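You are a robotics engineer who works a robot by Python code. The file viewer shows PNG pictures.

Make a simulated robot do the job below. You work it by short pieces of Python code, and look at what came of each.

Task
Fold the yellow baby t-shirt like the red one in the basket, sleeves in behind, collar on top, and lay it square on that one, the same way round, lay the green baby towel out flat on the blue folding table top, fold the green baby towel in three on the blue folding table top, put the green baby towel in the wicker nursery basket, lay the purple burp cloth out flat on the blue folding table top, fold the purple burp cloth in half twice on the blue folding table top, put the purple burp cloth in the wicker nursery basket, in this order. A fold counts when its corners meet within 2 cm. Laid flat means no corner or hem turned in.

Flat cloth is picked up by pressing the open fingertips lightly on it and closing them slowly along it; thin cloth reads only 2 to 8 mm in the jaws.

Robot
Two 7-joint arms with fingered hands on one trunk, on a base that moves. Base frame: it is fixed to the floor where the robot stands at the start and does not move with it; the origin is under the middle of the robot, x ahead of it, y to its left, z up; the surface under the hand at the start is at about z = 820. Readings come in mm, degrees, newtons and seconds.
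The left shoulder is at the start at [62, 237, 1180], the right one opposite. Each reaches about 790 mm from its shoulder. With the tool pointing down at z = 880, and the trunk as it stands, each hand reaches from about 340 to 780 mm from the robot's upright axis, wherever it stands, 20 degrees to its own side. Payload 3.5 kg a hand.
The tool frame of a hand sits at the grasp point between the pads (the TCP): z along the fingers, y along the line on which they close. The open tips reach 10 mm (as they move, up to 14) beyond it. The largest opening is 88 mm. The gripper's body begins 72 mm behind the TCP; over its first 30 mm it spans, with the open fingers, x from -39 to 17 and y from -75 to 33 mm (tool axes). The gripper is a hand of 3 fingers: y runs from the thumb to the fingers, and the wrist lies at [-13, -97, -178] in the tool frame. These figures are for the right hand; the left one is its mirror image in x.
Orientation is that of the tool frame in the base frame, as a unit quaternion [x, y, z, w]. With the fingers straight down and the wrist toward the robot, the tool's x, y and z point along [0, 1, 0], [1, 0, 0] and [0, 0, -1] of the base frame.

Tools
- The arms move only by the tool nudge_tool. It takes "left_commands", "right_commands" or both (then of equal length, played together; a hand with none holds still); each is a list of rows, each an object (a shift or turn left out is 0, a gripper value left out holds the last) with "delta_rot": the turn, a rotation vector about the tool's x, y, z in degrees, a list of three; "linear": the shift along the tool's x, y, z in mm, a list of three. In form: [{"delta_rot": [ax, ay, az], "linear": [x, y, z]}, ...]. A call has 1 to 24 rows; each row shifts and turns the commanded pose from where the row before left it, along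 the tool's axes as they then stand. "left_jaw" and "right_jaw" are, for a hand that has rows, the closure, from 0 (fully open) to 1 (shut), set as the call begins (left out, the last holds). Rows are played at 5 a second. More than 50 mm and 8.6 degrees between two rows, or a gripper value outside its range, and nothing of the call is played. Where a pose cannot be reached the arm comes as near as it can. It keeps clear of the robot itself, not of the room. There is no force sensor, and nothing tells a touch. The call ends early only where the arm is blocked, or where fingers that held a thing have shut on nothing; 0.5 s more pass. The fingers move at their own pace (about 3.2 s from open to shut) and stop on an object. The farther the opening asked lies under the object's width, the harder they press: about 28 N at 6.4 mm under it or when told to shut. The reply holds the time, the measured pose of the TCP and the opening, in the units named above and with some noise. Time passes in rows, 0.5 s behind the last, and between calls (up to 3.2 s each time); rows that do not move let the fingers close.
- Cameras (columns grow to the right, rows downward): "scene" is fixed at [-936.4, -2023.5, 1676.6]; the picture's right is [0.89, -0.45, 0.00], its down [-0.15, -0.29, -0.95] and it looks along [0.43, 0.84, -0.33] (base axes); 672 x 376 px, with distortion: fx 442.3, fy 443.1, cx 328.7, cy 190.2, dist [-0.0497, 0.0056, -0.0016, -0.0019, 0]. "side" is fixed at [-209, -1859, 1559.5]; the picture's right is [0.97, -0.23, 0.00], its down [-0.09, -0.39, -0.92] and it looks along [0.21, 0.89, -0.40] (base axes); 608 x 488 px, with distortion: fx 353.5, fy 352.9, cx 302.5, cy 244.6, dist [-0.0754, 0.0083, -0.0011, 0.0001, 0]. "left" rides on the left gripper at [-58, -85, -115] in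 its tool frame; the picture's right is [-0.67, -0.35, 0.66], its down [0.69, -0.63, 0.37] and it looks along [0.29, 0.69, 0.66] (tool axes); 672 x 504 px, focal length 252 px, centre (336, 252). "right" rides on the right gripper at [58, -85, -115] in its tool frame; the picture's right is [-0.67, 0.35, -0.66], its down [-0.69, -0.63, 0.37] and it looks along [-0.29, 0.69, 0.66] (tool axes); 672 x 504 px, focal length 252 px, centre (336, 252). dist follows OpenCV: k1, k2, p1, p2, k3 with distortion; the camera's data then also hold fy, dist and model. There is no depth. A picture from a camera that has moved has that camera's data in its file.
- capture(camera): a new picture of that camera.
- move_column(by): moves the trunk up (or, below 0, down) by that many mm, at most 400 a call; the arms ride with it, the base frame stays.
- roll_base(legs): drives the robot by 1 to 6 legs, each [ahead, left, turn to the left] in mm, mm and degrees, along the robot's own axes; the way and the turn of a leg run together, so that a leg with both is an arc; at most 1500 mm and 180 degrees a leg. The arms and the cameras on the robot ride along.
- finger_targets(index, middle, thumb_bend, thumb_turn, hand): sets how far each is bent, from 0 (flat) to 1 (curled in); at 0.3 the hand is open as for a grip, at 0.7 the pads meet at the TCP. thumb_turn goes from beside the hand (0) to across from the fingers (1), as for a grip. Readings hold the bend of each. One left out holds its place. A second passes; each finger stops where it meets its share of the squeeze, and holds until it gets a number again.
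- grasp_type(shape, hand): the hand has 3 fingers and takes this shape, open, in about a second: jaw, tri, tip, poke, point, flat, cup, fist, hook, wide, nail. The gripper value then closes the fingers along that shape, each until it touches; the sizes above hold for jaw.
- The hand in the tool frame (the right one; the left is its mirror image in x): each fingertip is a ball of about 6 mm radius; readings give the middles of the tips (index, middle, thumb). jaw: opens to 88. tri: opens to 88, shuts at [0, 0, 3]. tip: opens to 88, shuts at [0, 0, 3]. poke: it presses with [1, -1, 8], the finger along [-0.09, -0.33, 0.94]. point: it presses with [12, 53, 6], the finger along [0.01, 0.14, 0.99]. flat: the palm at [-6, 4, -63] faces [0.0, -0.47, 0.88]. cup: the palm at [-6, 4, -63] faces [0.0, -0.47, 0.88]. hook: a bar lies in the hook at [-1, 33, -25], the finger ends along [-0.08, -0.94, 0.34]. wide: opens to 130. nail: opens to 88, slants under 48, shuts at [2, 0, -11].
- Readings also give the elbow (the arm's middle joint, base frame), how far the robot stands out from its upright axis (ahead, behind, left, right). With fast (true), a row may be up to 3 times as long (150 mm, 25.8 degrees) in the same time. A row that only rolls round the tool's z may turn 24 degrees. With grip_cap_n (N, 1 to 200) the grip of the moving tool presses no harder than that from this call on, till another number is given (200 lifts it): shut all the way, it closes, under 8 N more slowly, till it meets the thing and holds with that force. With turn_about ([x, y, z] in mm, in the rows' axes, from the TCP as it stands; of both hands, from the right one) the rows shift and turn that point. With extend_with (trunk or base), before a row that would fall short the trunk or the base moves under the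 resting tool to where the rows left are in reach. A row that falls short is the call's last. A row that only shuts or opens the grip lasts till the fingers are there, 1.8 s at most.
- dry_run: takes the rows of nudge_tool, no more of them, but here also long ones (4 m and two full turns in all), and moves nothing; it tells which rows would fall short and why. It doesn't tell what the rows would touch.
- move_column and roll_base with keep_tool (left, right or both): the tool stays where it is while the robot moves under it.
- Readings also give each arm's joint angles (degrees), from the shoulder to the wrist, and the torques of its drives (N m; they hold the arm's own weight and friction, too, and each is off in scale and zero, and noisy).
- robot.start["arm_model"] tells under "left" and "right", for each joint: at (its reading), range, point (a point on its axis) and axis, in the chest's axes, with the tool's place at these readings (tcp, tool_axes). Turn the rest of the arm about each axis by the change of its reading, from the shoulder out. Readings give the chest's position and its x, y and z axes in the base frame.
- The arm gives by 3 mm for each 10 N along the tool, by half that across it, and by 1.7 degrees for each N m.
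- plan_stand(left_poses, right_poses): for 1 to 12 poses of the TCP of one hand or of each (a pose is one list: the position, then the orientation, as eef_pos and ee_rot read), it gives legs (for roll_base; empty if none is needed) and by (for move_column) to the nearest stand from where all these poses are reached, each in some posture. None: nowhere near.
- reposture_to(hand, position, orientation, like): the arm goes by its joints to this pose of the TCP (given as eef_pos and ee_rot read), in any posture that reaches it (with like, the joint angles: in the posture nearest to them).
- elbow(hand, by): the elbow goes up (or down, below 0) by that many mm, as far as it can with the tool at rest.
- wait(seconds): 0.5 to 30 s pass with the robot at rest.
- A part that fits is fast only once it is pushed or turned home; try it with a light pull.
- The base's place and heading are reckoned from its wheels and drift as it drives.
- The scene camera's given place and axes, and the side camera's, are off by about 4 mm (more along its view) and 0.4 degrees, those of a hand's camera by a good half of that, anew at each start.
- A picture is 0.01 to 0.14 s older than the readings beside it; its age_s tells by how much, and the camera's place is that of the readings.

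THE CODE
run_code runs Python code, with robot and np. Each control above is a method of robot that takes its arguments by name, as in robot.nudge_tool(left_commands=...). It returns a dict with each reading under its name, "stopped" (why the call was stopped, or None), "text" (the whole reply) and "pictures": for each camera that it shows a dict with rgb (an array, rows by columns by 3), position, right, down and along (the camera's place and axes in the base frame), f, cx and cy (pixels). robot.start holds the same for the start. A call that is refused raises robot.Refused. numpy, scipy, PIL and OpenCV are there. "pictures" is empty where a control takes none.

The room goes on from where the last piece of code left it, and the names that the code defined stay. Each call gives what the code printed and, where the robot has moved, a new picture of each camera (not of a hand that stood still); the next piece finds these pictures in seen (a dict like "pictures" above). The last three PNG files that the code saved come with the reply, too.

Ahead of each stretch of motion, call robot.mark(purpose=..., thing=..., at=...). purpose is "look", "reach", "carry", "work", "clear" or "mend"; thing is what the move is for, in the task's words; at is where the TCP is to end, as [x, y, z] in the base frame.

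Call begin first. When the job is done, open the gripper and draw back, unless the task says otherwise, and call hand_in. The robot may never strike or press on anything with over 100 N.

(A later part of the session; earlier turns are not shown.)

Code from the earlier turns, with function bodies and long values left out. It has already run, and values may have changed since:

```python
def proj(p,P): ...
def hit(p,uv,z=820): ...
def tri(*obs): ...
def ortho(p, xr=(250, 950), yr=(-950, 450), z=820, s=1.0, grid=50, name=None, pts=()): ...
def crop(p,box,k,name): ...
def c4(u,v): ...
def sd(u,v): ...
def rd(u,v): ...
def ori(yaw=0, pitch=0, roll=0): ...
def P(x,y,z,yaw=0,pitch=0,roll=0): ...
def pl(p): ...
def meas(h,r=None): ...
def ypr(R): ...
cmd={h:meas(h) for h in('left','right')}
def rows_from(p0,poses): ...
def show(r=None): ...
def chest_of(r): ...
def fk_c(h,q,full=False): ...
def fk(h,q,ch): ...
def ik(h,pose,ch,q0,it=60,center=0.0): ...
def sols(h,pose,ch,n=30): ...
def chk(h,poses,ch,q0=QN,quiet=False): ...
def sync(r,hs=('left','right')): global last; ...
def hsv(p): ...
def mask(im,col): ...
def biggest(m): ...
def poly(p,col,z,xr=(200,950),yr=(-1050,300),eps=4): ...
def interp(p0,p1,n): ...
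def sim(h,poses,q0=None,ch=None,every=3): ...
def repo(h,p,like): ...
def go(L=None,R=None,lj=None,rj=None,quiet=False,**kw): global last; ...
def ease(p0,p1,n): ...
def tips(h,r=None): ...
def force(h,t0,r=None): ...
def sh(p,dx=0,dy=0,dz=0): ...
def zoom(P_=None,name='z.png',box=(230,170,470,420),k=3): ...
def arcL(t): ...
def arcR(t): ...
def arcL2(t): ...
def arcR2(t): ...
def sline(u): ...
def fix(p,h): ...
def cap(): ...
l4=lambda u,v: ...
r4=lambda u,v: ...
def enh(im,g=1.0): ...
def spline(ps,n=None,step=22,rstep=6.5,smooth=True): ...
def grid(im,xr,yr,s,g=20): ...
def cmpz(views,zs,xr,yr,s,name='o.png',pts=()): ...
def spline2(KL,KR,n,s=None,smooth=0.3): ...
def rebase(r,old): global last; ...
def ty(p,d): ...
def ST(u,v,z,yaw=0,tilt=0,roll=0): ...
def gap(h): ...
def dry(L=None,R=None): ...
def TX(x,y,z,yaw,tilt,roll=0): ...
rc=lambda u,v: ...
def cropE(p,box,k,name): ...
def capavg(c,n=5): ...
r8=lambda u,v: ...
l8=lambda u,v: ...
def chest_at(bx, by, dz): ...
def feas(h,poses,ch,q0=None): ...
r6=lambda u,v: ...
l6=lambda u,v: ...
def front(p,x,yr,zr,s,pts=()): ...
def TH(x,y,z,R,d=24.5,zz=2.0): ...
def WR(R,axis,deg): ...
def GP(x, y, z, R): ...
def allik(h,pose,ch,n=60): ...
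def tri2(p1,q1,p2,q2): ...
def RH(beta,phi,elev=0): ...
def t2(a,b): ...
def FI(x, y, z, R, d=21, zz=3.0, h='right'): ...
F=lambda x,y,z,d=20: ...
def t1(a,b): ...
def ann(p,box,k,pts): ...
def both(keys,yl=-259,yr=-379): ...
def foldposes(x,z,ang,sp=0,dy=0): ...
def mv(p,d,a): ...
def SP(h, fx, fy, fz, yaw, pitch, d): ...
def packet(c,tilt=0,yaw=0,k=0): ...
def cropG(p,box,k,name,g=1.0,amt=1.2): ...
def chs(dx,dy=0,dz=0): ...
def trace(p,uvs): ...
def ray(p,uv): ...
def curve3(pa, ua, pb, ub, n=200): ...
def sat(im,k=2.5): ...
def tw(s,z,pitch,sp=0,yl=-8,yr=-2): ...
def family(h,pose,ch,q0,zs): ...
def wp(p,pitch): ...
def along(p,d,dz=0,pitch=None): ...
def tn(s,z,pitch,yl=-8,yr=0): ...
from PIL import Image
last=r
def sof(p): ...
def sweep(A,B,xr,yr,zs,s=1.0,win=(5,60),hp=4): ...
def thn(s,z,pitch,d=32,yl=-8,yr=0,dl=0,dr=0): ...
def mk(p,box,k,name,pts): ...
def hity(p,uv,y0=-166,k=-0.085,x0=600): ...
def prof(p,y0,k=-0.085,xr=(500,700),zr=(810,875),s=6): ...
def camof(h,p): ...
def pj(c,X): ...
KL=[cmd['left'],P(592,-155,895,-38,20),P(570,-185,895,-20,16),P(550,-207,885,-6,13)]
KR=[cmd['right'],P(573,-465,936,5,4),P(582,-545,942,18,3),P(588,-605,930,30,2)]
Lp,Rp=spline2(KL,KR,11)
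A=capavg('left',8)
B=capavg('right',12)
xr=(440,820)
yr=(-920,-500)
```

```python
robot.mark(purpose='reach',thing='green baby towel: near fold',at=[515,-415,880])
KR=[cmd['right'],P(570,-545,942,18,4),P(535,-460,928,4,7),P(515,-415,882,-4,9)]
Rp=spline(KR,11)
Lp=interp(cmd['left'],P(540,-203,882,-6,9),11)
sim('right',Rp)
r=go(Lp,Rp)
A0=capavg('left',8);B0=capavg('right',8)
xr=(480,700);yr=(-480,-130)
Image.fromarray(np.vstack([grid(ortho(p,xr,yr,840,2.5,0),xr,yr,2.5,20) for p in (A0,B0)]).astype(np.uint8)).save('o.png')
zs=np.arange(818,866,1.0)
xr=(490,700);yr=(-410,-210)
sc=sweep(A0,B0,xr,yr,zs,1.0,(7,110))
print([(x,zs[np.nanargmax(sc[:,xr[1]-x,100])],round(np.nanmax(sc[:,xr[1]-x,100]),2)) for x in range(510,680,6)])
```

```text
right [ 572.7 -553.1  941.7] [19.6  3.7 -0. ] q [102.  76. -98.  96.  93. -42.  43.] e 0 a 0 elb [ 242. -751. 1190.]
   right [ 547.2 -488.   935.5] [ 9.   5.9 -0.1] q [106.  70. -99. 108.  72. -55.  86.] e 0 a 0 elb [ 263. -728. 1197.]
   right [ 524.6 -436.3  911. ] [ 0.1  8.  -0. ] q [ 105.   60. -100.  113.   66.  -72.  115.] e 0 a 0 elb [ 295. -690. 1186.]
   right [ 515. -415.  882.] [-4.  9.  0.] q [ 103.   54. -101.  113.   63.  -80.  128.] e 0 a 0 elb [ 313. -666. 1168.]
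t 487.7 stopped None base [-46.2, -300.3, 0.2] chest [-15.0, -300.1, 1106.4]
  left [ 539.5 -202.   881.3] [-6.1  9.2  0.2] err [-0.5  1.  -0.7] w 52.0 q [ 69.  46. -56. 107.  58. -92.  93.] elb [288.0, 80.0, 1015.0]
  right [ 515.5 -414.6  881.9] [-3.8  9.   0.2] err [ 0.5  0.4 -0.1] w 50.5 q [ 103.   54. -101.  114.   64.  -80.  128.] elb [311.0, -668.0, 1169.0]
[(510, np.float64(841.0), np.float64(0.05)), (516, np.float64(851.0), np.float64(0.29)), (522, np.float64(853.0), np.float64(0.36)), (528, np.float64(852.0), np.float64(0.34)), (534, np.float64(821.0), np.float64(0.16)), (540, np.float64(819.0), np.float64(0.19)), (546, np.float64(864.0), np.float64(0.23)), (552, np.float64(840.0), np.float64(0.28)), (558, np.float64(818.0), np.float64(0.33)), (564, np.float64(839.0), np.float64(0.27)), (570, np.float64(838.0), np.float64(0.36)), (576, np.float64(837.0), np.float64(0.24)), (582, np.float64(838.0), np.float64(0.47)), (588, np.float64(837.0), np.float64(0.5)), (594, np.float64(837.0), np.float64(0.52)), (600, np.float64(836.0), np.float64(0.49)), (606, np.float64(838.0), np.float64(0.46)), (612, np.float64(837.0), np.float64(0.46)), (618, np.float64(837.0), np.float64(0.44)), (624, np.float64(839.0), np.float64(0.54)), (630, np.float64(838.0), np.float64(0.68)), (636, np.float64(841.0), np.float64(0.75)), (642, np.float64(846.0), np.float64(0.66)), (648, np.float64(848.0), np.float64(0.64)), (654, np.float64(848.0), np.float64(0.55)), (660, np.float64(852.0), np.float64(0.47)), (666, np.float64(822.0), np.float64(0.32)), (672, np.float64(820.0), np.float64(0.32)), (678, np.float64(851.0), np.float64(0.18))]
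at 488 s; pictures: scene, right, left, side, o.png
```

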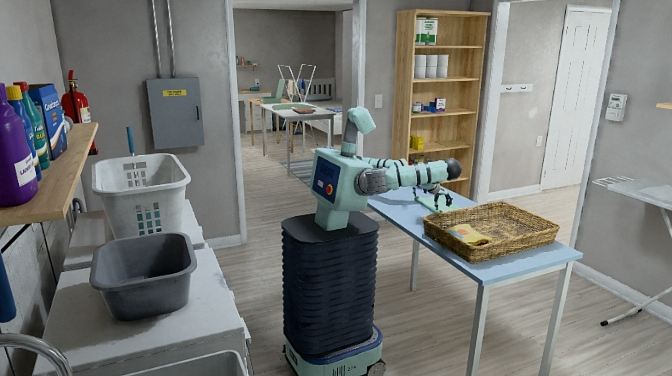

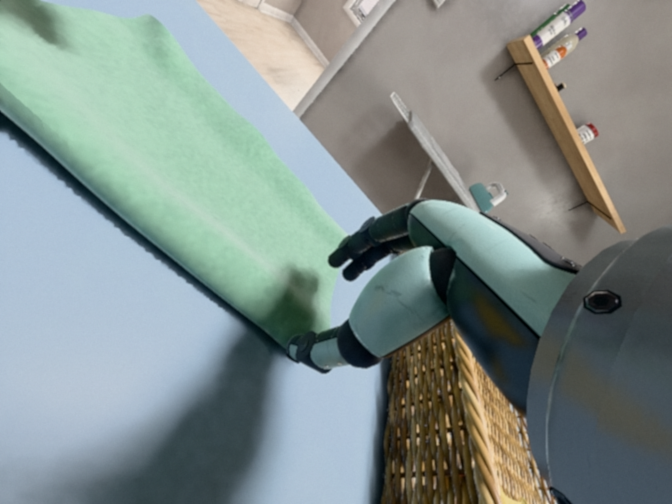

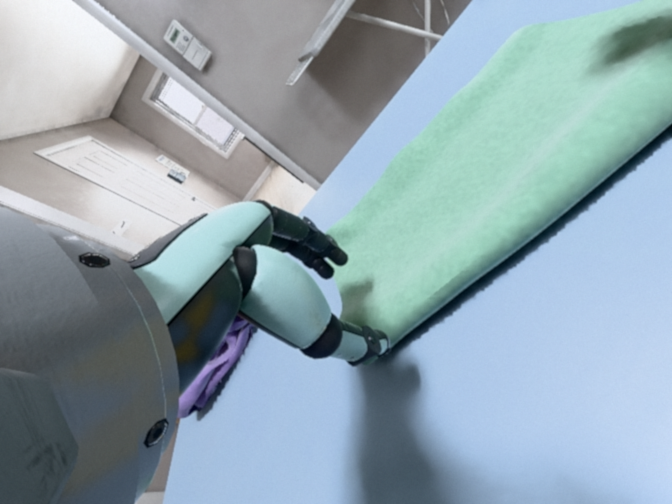

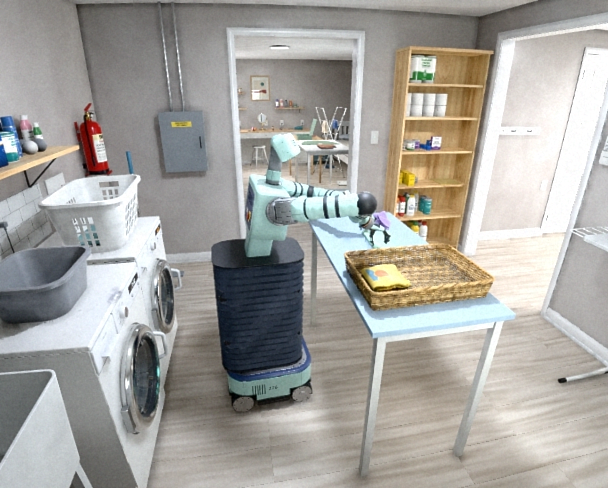

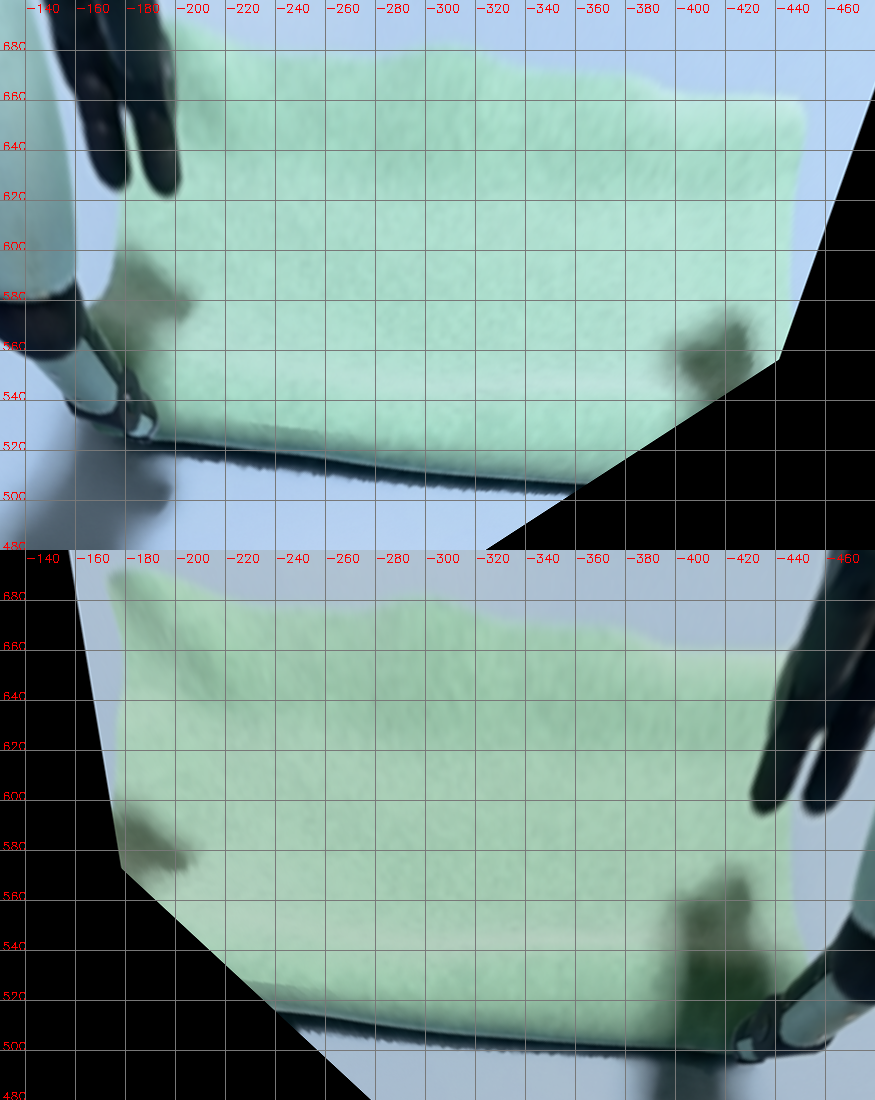

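```python
for h in('left','right'): print(h,last[h+'_fingertips'])
def fpose(h,x,y,z,yaw,pitch,d=32.5,zz=3.2):
    R=ori(yaw,pitch); xo=-2 if h=='right' else 2
    return (np.array([x,y,z],float)-R.apply([xo,d,zz]),R)
def tpose(x,y,z,yaw,pitch,d=31.5,zz=3.2):
    R=ori(yaw,pitch)
    return (np.array([x,y,z],float)-R.apply([0,-d,zz]),R)
L0=fpose('left',567,-204,848.5,-6,9);R0_=fpose('right',540,-419,845.5,-4,9)
L1=fpose('left',559,-203.2,848,-6,9);R1=fpose('right',527,-418,845,-4,9)
robot.mark(purpose='work',thing='green baby towel: smooth the top layer toward the fold',at=[float(v) for v in R1[0]])
Lp=interp(cmd['left'],L0,4)+interp(L0,L1,5);Rp=interp(cmd['right'],R0_,4)+interp(R0_,R1,5)
r=go(Lp,Rp)
A=capavg('left',8);B=capavg('right',8)
xr=(480,700);yr=(-480,-130)
Image.fromarray(np.vstack([grid(ortho(p,xr,yr,840,2.5,0),xr,yr,2.5,20) for p in (A,B)]).astype(np.uint8)).save('o.png')
print(tips('left'),tips('right'))
```

```text
left [[-6.1, 31.7, 2.4], [9.2, 31.4, 2.9], [-0.9, -32.1, 2.5]]
right [[5.3, 30.7, 2.6], [-8.9, 31.6, 3.2], [-0.1, -31.5, 1.7]]
t 490.1 stopped None base [-46.2, -300.3, 0.2] chest [-15.5, -300.0, 1107.5]
  left [ 526.2 -200.8  845.4] [-6.1  9.2  0.2] err [-0.2  1.  -0.7] w 52.0 q [ 65.  45. -58. 108.  52. -89.  95.] elb [278.0, 84.0, 998.0]
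  right [ 495.3 -414.   842.3] [-3.8  8.8  0.2] err [ 0.7 -0.3 -0.8] w 50.5 q [  99.   52. -103.  116.   58.  -82.  135.] elb [316.0, -664.0, 1146.0]
[[ 557.1 -210.2  848.1]
 [ 558.5 -195.   847.6]
 [ 495.  -198.3  837.8]] [[ 526.3 -410.8  844.5]
 [ 526.4 -425.   844. ]
 [ 464.5 -412.   835.8]]
at 490 s; pictures: scene, right, left, side, o.png
```

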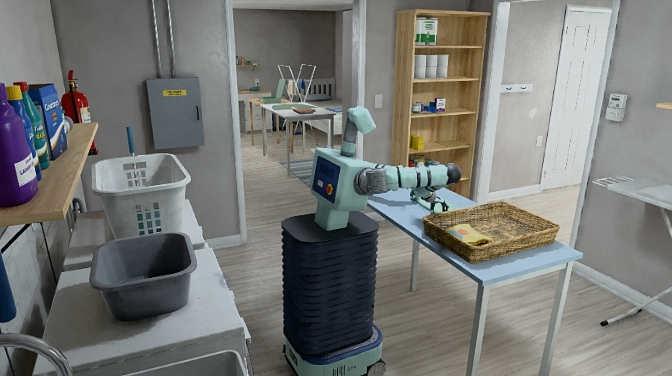

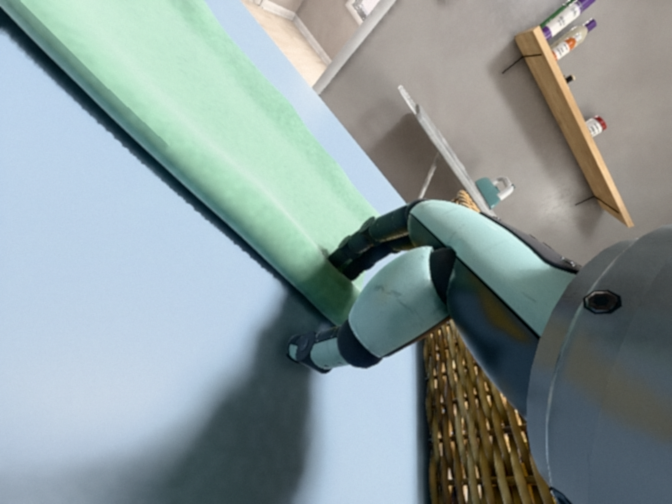

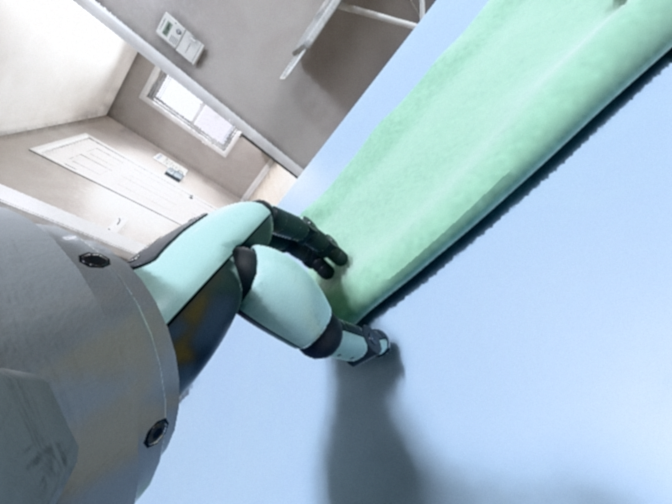

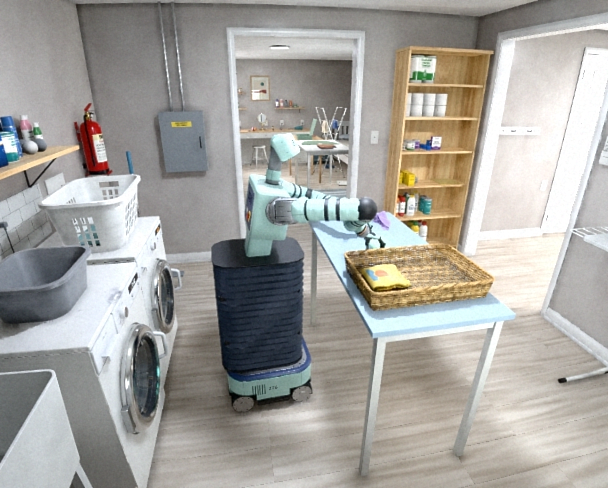

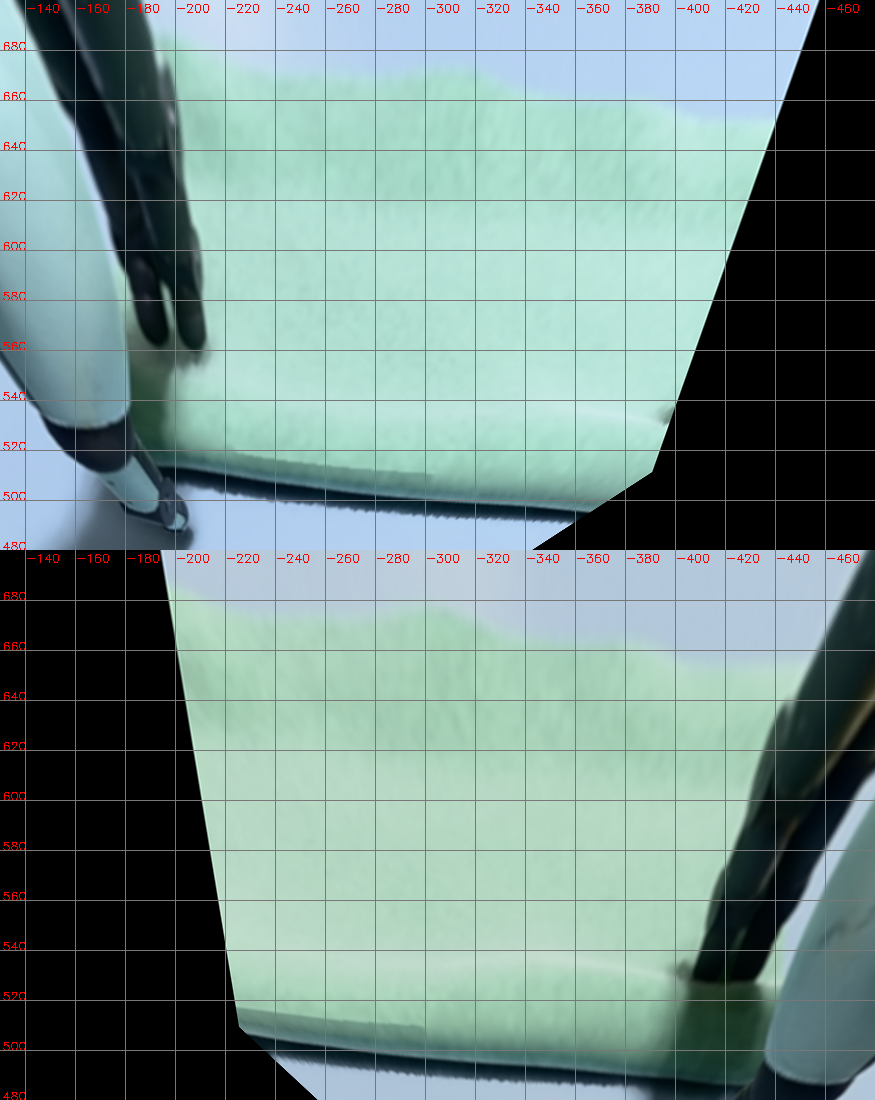

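```python
Lh=P(648,-211,868,-6,0);Rh=P(628,-417,868,-4,0)
robot.mark(purpose='mend',thing='green baby towel: top hem',at=[628,-417,868])
KL=[cmd['left'],sh(cmd['left'],dx=3,dz=26),P(590,-206,882,-6,5),Lh]
KR=[cmd['right'],sh(cmd['right'],dx=3,dz=28),P(565,-416,882,-4,5),Rh]
Lp,Rp=spline2(KL,KR,10)
sim('left',Lp,every=5);sim('right',Rp,every=5)
r=go(Lp,Rp,lj=0.6,rj=0.6)
A=capavg('left',10);B=capavg('right',10)
xr=(540,700);yr=(-480,-130)
Image.fromarray(np.vstack([grid(ortho(p,xr,yr,843,3,0),xr,yr,3,10) for p in (A,B)]).astype(np.uint8)).save('o.png')
print(tips('left'),tips('right'))
for h in('left','right'): print(h,last[h+'_fingertips'])
```

```text
left [ 573.7 -204.8  881.4] [-6.   5.9  0. ] q [ 73.  42. -56.  95.  62. -87.  85.] e 0 a 0 elb [ 304.   60. 1024.]
   left [ 648. -211.  868.] [-6. -0.  0.] q [ 81.  31. -56.  63.  68. -77.  65.] e 0 a 0 elb [ 330.   -7. 1039.]
   right [ 547.  -415.5  881.4] [-4.   5.9  0. ] q [ 104.   52. -101.  104.   68.  -72.  118.] e 0 a 0 elb [ 318. -655. 1168.]
   right [ 628. -417.  868.] [-4. -0.  0.] q [101.  42. -99.  75.  82. -61.  90.] e 0 a 0 elb [ 337. -611. 1143.]
t 492.7 stopped None base [-46.2, -300.3, 0.2] chest [-14.3, -300.1, 1105.9]
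  left [ 647.4 -209.8  868.1] [-6.3  0.4 -0.1] err [-0.6  1.2  0.1] w 36.2 q [ 80.  32. -55.  66.  68. -78.  66.] elb [327.0, -2.0, 1036.0]
  right [ 628.8 -417.2  868.1] [-3.9  0.3 -0.2] err [ 0.8 -0.2  0.1] w 35.2 q [101.  43. -98.  76.  81. -62.  91.] elb [335.0, -616.0, 1143.0]
[[ 671.2 -217.3  865.3]
 [ 672.4 -203.4  865.1]
 [ 624.1 -207.4  865.6]] [[ 652.1 -413.6  865.1]
 [ 650.8 -427.   865.5]
 [ 604.  -415.5  866.2]]
left [[-4.8, 24.5, 3.0], [9.1, 24.1, 3.2], [-0.2, -23.4, 2.3]]
right [[5.2, 23.0, 3.1], [-8.3, 22.6, 2.8], [0.0, -24.9, 1.8]]
at 493 s; pictures: scene, right, left, side, o.png
```

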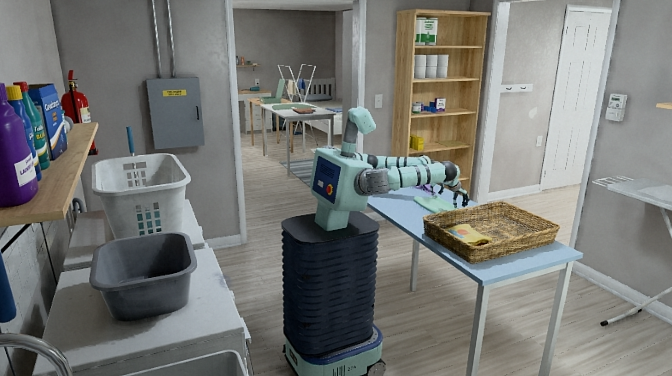

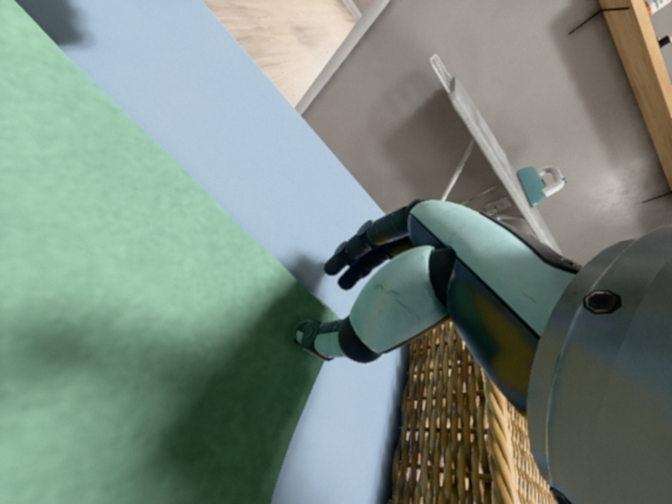

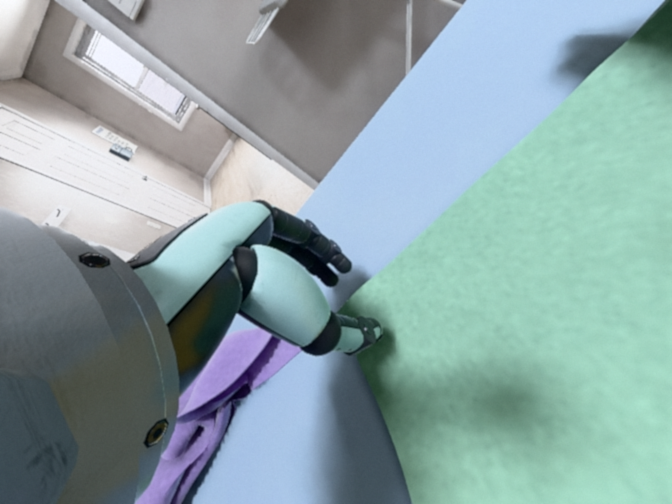

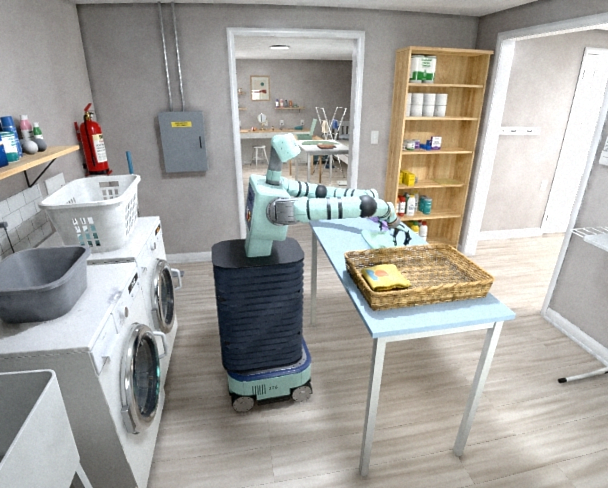

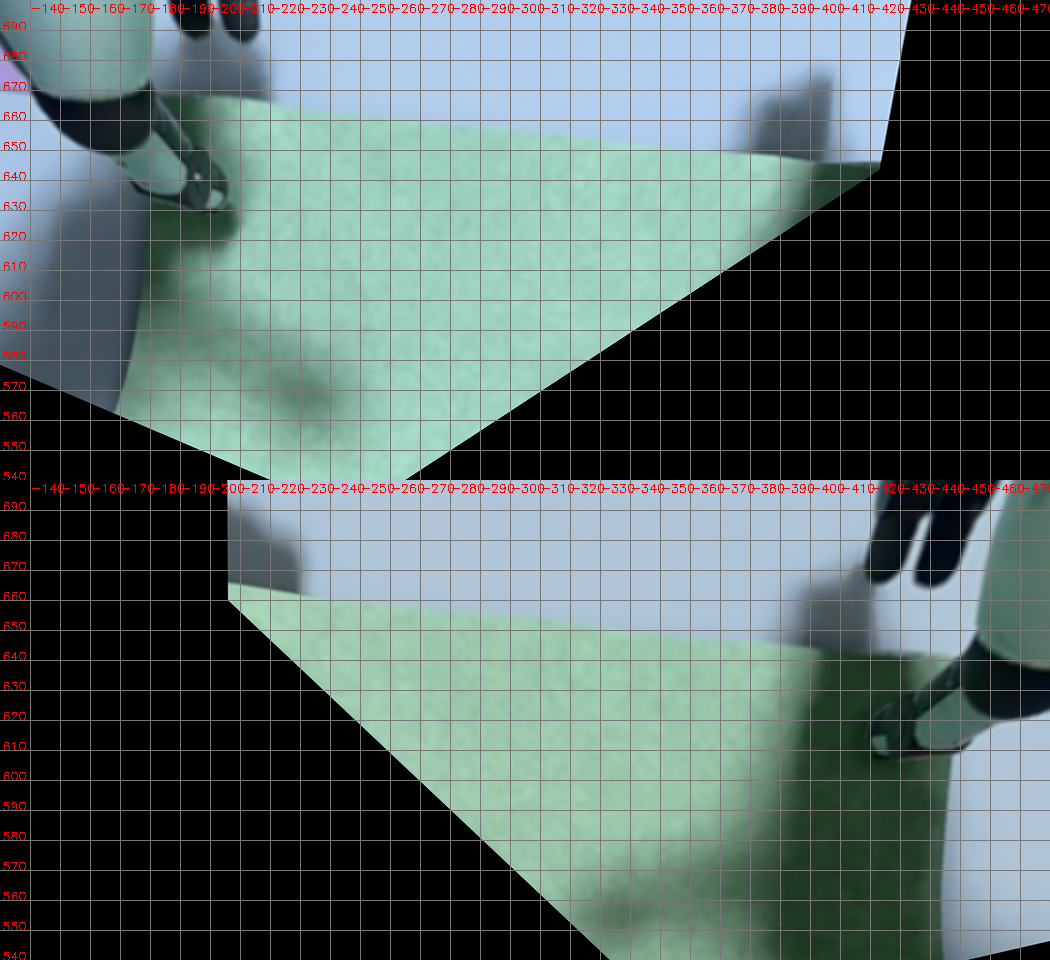

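```python
def hp(xt,yt,zt,zf,span,yaw):
    pit=np.degrees(np.arcsin((zf-zt+0.9)/span))
    return tpose(xt,yt,zt,yaw,pit,span/2,2.2)
gl=lambda zf,sp,zt=840.0: hp(627,-207,zt,zf,sp,-6)
gr=lambda zf,sp,zt=839.5: hp(605,-416,zt,zf,sp,-4)
Lp=interp(cmd['left'],gl(838,47.5),4);Rp=interp(cmd['right'],gr(836,47.5),4)
r=go(Lp,Rp,quiet=True)
print(tips('left'),tips('right'))
Lp=[gl(838.2,43),gl(839,38.5),gl(839.5,38)];Rp=[gr(836.2,43),gr(837,38.5),gr(837.5,38)]
r=go(Lp,Rp,lj=0.71,rj=0.71,quiet=True)
print(tips('left'),tips('right'))
A=capavg('left',6);B=capavg('right',6)
cropG(A,(270,220,450,400),4,'a.png',g=0.7);cropG(B,(230,220,410,400),4,'b.png',g=0.6)
```

```text
[[ 674.7 -216.3  838. ]
 [ 675.9 -202.4  837.9]
 [ 627.7 -206.4  840. ]] [[ 652.4 -414.5  835.8]
 [ 651.1 -427.9  836.2]
 [ 604.4 -416.4  839.8]]
[[ 656.5 -214.4  840.1]
 [ 659.9 -200.9  839.9]
 [ 637.8 -208.6  841.2]] [[ 637.  -413.2  838.5]
 [ 637.5 -427.8  838.8]
 [ 618.  -416.1  841.8]]
at 495 s; pictures: scene, right, left, side, a.png, b.png
```

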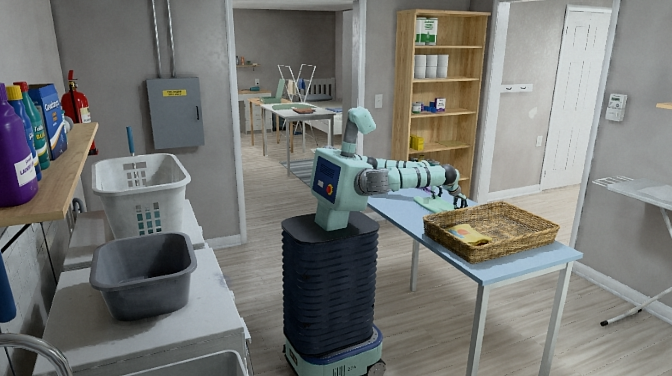

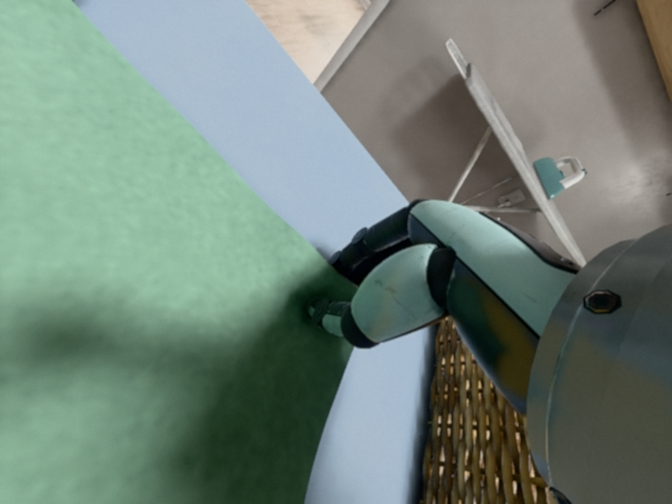

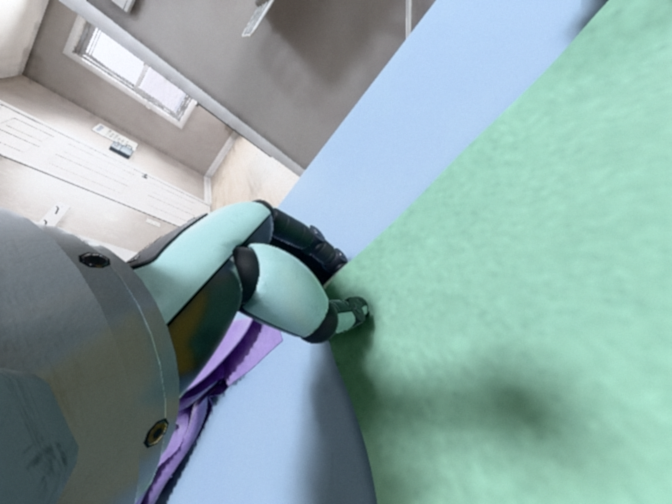

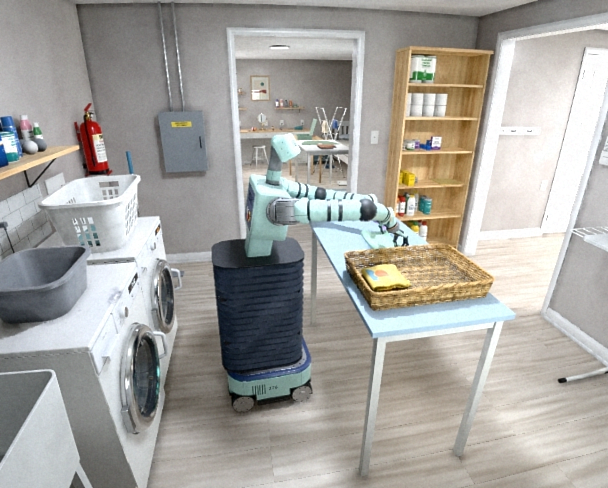

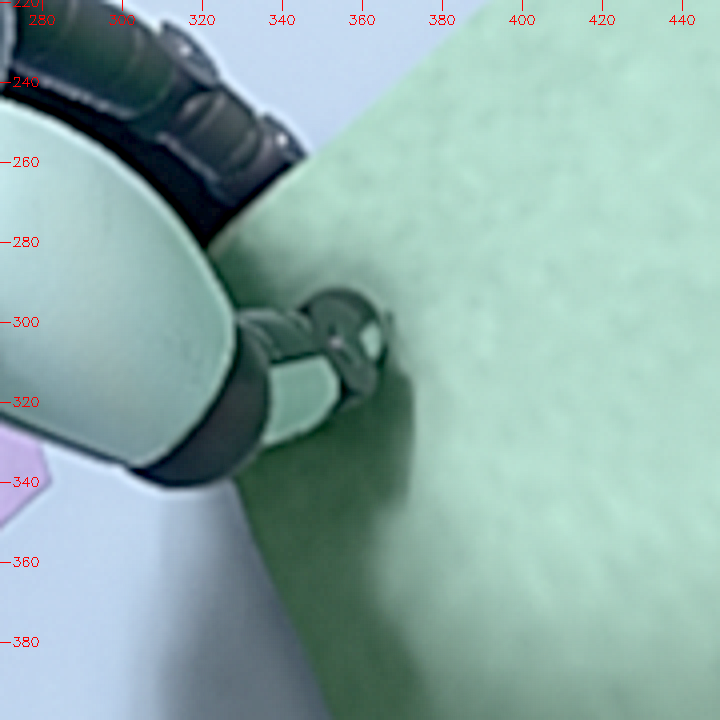

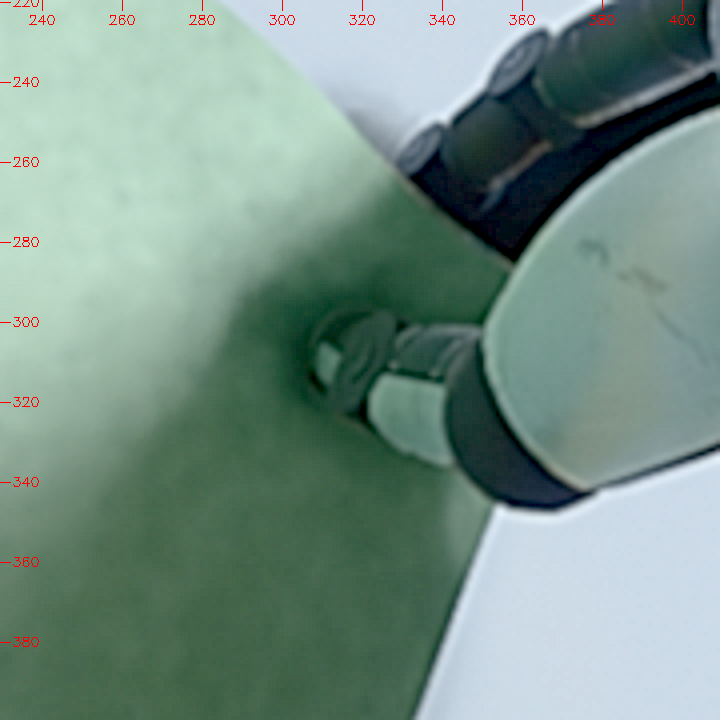

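```python
print(last['text'][:1500])
print(gap('left'),gap('right'))
r=robot.wait(seconds=0.5); last=r
print(gap('left'),gap('right'),r['left_width'],r['right_width'],r['left_bend'],r['right_bend'])
print(tips('left'),tips('right'))
```

```text
t: 495.1
left_eef_pos: [645.5, -208.2, 841.8]
left_ee_rot: [0.743, 0.669, 0.004, 0.002]
left_width: 19.2
left_shape: jaw
left_bend: [0.67, 0.64, 0.64, 1.0]
left_fingertips: [[-5.0, 11.6, 1.8], [8.8, 13.5, 2.0], [-1.2, -7.6, 0.5]]
left_joint angles: [77.5, 30.9, -55.8, 65.3, 64.3, -75.1, 65.8]
left_joint torques: [17.39, 5.43, 5.07, 0.87, -0.12, 0.0, -0.12]
left_elbow: [323.0, -2.0, 1023.0]
right_eef_pos: [624.9, -417.9, 841.3]
right_ee_rot: [0.731, 0.683, -0.009, -0.011]
right_width: 17.0
right_shape: jaw
right_bend: [0.66, 0.65, 0.64, 1.0]
right_fingertips: [[5.5, 11.8, 2.5], [-9.0, 13.3, 2.1], [1.3, -7.0, -0.3]]
right_joint angles: [98.5, 41.4, -97.6, 74.2, 80.4, -60.6, 90.3]
right_joint torques: [14.63, 3.79, 5.23, -1.08, -0.22, -0.12, -0.11]
right_elbow: [336.0, -613.0, 1127.0]
left joints allow a turn about the tool's z of: [60.0, -60.0]
right joints allow a turn about the tool's z of: [60.0, -80.0]
trunk travel left (down, up): [-186.0, 269.0]
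robot x, y, heading: [-46.2, -300.3, 0.2]
stands out: [740.0, 260.0, 370.0, 390.0]
chest position: [-14.1, -300.2, 1105.9]
chest axes: [[0.9807, 0.0056, -0.1952], [-0.0057, 1.0, 0.0001], [0.1952, 0.001, 0.9808]]
20.1 19.6
24.8 24.7 17.0 14.2 [0.64, 0.64, 0.63, 1.0] [0.64, 0.65, 0.63, 1.0]
[[ 658.  -214.1  838.8]
 [ 659.2 -200.5  839.5]
 [ 633.7 -207.   840.4]] [[ 638.3 -414.   838. ]
 [ 636.3 -428.4  837.9]
 [ 612.9 -417.2  839.3]]
at 496 s; pictures: scene, side
```

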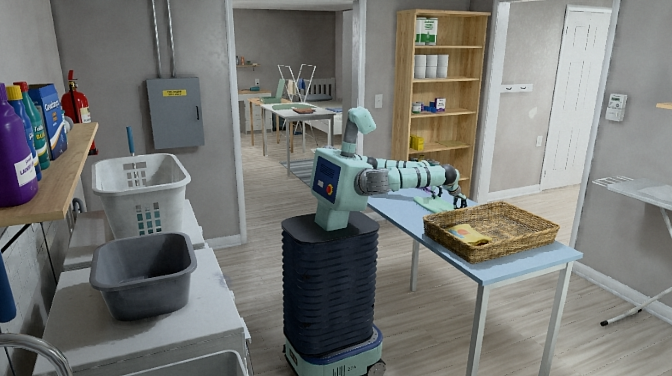

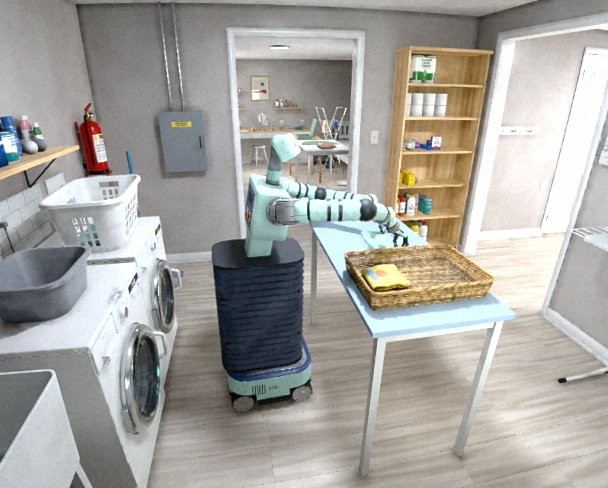

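```python
def rot_about_thumb(h,pitch,dz,d=12.3):
    p,R=cmd[h]; t=p+R.apply([0,-d,1.5]); y=ypr(R)[0]; Rn=ori(y,pitch)
    return (t+np.array([0,0,dz])-Rn.apply([0,-d,1.5]),Rn)
L1=rot_about_thumb('left',16,2.5);R1=rot_about_thumb('right',16,2.5)
r=go(interp(cmd['left'],L1,3),interp(cmd['right'],R1,3),quiet=True)
print(gap('left'),gap('right'),tips('left'),tips('right'))
r=go([L1]*4,[R1]*4,lj=1,rj=1,quiet=True,grip_cap_n=10)
print(gap('left'),gap('right'),tips('left'),tips('right'))
L2=wp(sh(L1,dx=-6,dz=26),8);R2=wp(sh(R1,dx=-6,dz=26),8)
r=go(interp(cmd['left'],L2,4),interp(cmd['right'],R2,4))
print(gap('left'),gap('right'),tips('left'),tips('right'))
A=capavg('left',6);B=capavg('right',6);C=capavg('scene',10)
cropG(A,(250,200,470,420),3,'a.png',g=0.7);cropG(B,(210,200,430,420),3,'b.png',g=0.6);mk(C,(390,170,480,230),12,'c.png',[])
```

```text
27.9 24.7 [[ 657.6 -214.2  849.6]
 [ 657.8 -199.9  849.5]
 [ 630.7 -206.5  842.5]] [[ 637.6 -414.3  848.2]
 [ 635.7 -428.7  847.9]
 [ 612.9 -417.6  841.8]]
12.4 12.6 [[ 651.5 -213.7  848.3]
 [ 653.4 -199.9  848.2]
 [ 639.9 -208.7  846.3]] [[ 633.4 -413.8  847.4]
 [ 630.3 -427.1  847.7]
 [ 619.7 -416.2  845. ]]
t 499.8 stopped None base [-46.2, -300.3, 0.2] chest [-14.2, -300.1, 1105.8]
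  left [ 638.6 -208.3  874. ] [-6.   8.4  0.2] err [-0.4  0.6 -0.1] w 9.5 q [ 76.  36. -56.  78.  58. -76.  74.] elb [317.0, 25.0, 1026.0]
  right [ 618.2 -417.1  873.2] [-3.7  8.2 -0.1] err [ 1.1  0.2 -0.1] w 5.0 q [ 102.   46. -101.   86.   67.  -63.  107.] elb [329.0, -630.0, 1151.0]
13.9 12.3 [[ 646.  -214.   873. ]
 [ 646.9 -200.2  873.1]
 [ 632.1 -208.6  872.9]] [[ 627.2 -411.9  870.7]
 [ 623.6 -426.8  872.2]
 [ 613.4 -415.4  870.4]]
at 500 s; pictures: scene, right, left, side, a.png, b.png, c.png
```

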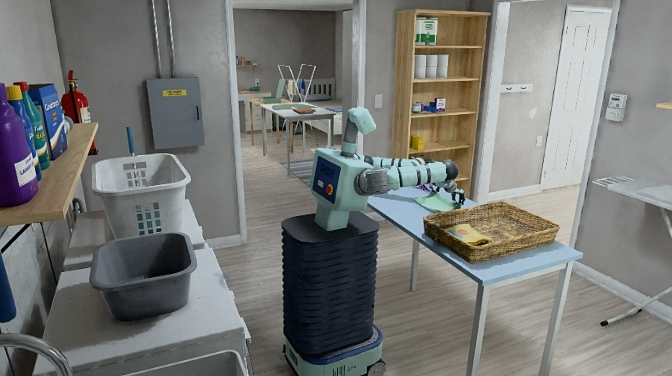

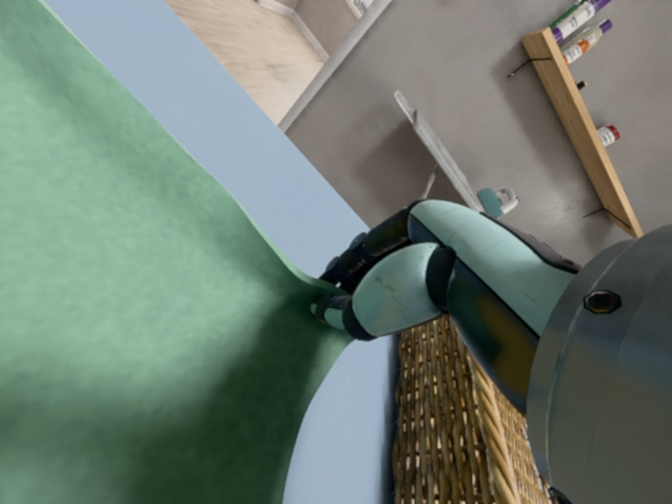

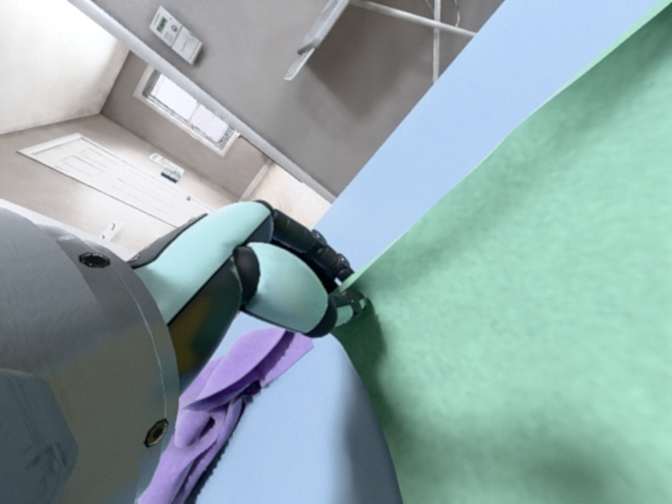

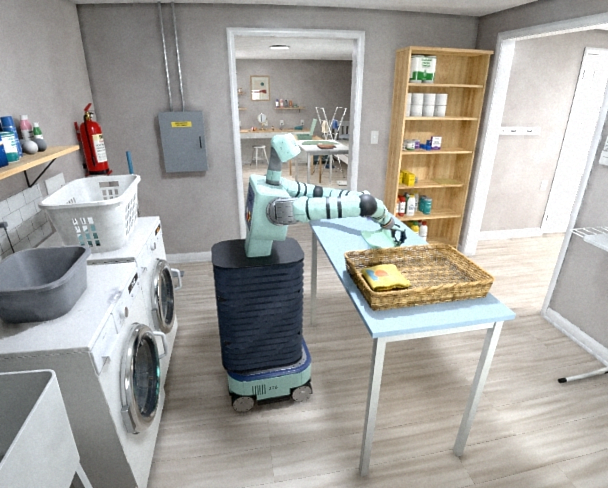

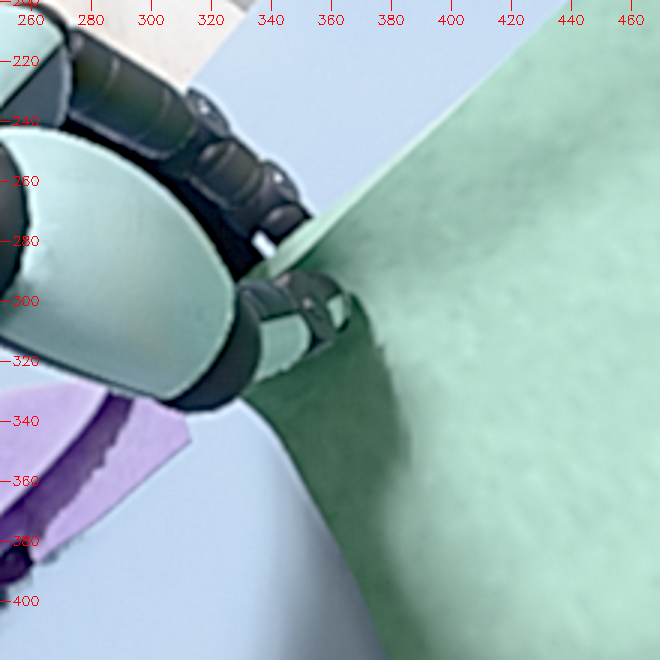

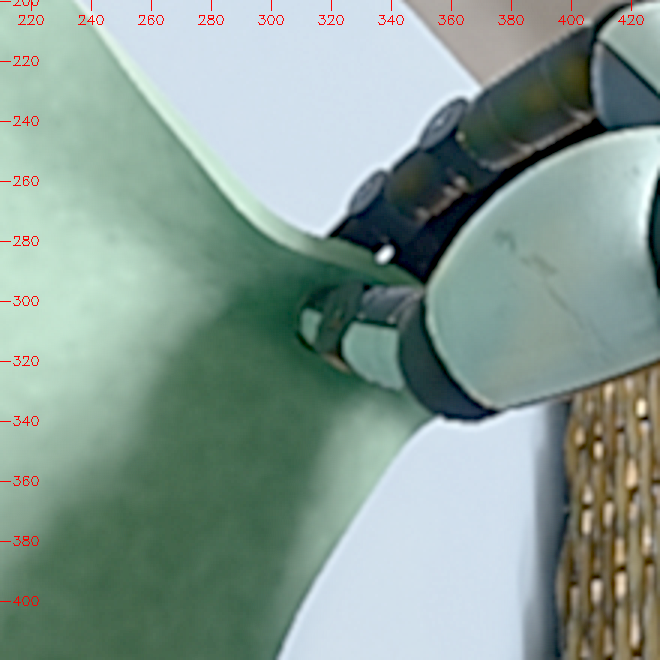

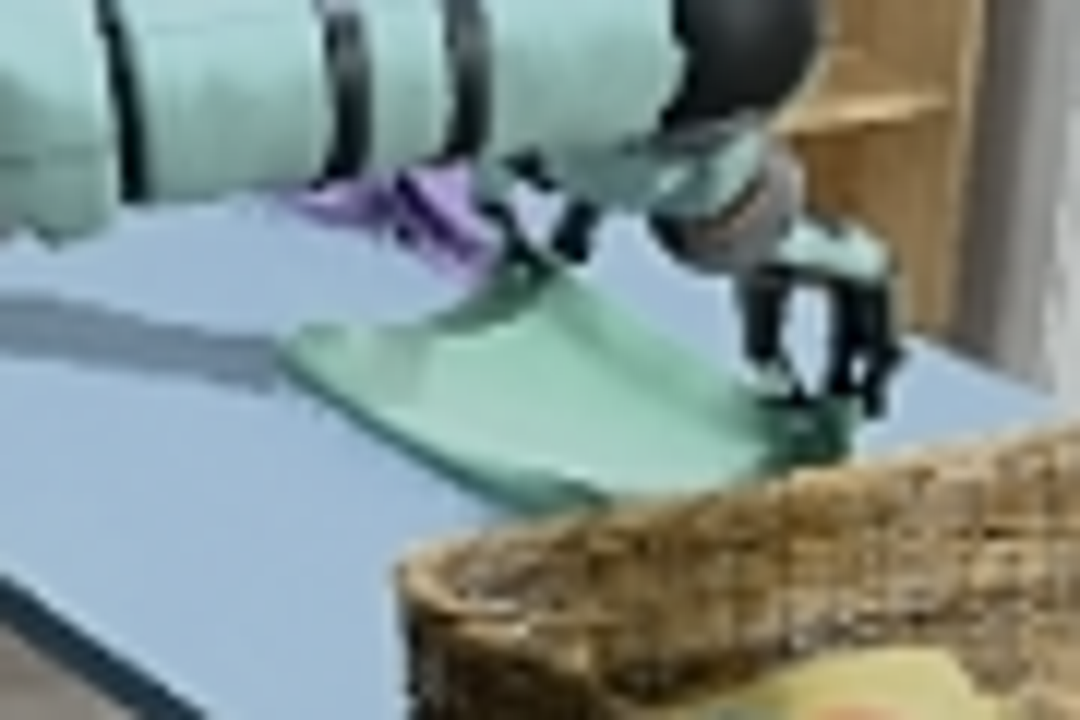

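```python
aL=np.array([515,-196.]);aR=np.array([490,-408.])
u2=np.array([np.cos(np.radians(-5.5)),np.sin(np.radians(-5.5))])
def fl(s,z,pitch):
    return P(*(aL+u2*s),z,-6,pitch),P(*(aR+u2*(s+3)),z,-4,pitch)
print(fl(124,874,8)[0][0],fl(124,874,8)[1][0])
keys=[fl(104,905,-2),fl(78,930,-12),fl(48,945,-20)]
robot.mark(purpose='mend',thing='green baby towel: lift the top flap',at=[float(v) for v in keys[-1][1][0]])
Lp,Rp=spline2([cmd['left']]+[k[0] for k in keys],[cmd['right']]+[k[1] for k in keys],10)
sim('left',Lp,every=5);sim('right',Rp,every=5)
r=go(Lp,Rp)
print(gap('left'),gap('right'))
A=capavg('left',6);B=capavg('right',6);C=capavg('scene',10)
xr=(460,700);yr=(-480,-130)
Image.fromarray(np.vstack([grid(ortho(p,xr,yr,834,2.5,0),xr,yr,2.5,20) for p in (A,B)]).astype(np.uint8)).save('o.png')
mk(C,(390,170,480,230),12,'c.png',[])
```

```text
[ 638.4 -207.9  874. ] [ 616.4 -420.2  874. ]
   left [ 607.9 -204.9  916.9] [-6.  -6.4  0. ] q [ 83.  36. -54.  74.  82. -93.  73.] e 0 a 0 elb [ 331.   16. 1061.]
   left [ 562.8 -200.6  945. ] [ -6. -20.   0.] q [  88.   37.  -54.   73.  103. -110.   79.] e 0 a 0 elb [ 335.   15. 1088.]
   right [ 585.9 -417.5  916.9] [-4.  -6.4 -0. ] q [108.  48. -99.  84.  95. -69.  90.] e 0 a 0 elb [ 325. -631. 1185.]
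   right [ 540.8 -412.9  945. ] [ -4. -20.  -0.] q [112.  50. -97.  84. 117. -80.  85.] e 0 a 0 elb [ 320. -631. 1204.]
t 502.4 stopped None base [-46.2, -300.3, 0.2] chest [-14.0, -300.1, 1105.8]
  left [ 562.4 -200.2  944.7] [ -6.2 -19.9   0.1] err [-0.4  0.4 -0.3] w 9.2 q [  88.   38.  -54.   75.  103. -110.   80.] elb [332.0, 17.0, 1090.0]
  right [ 541.8 -413.1  944.4] [ -4.1 -19.8   0. ] err [ 1.  -0.2 -0.6] w 4.5 q [111.  50. -96.  84. 116. -81.  86.] elb [317.0, -634.0, 1203.0]
13.1 13.7
at 502 s; pictures: scene, right, left, side, o.png, c.png
```

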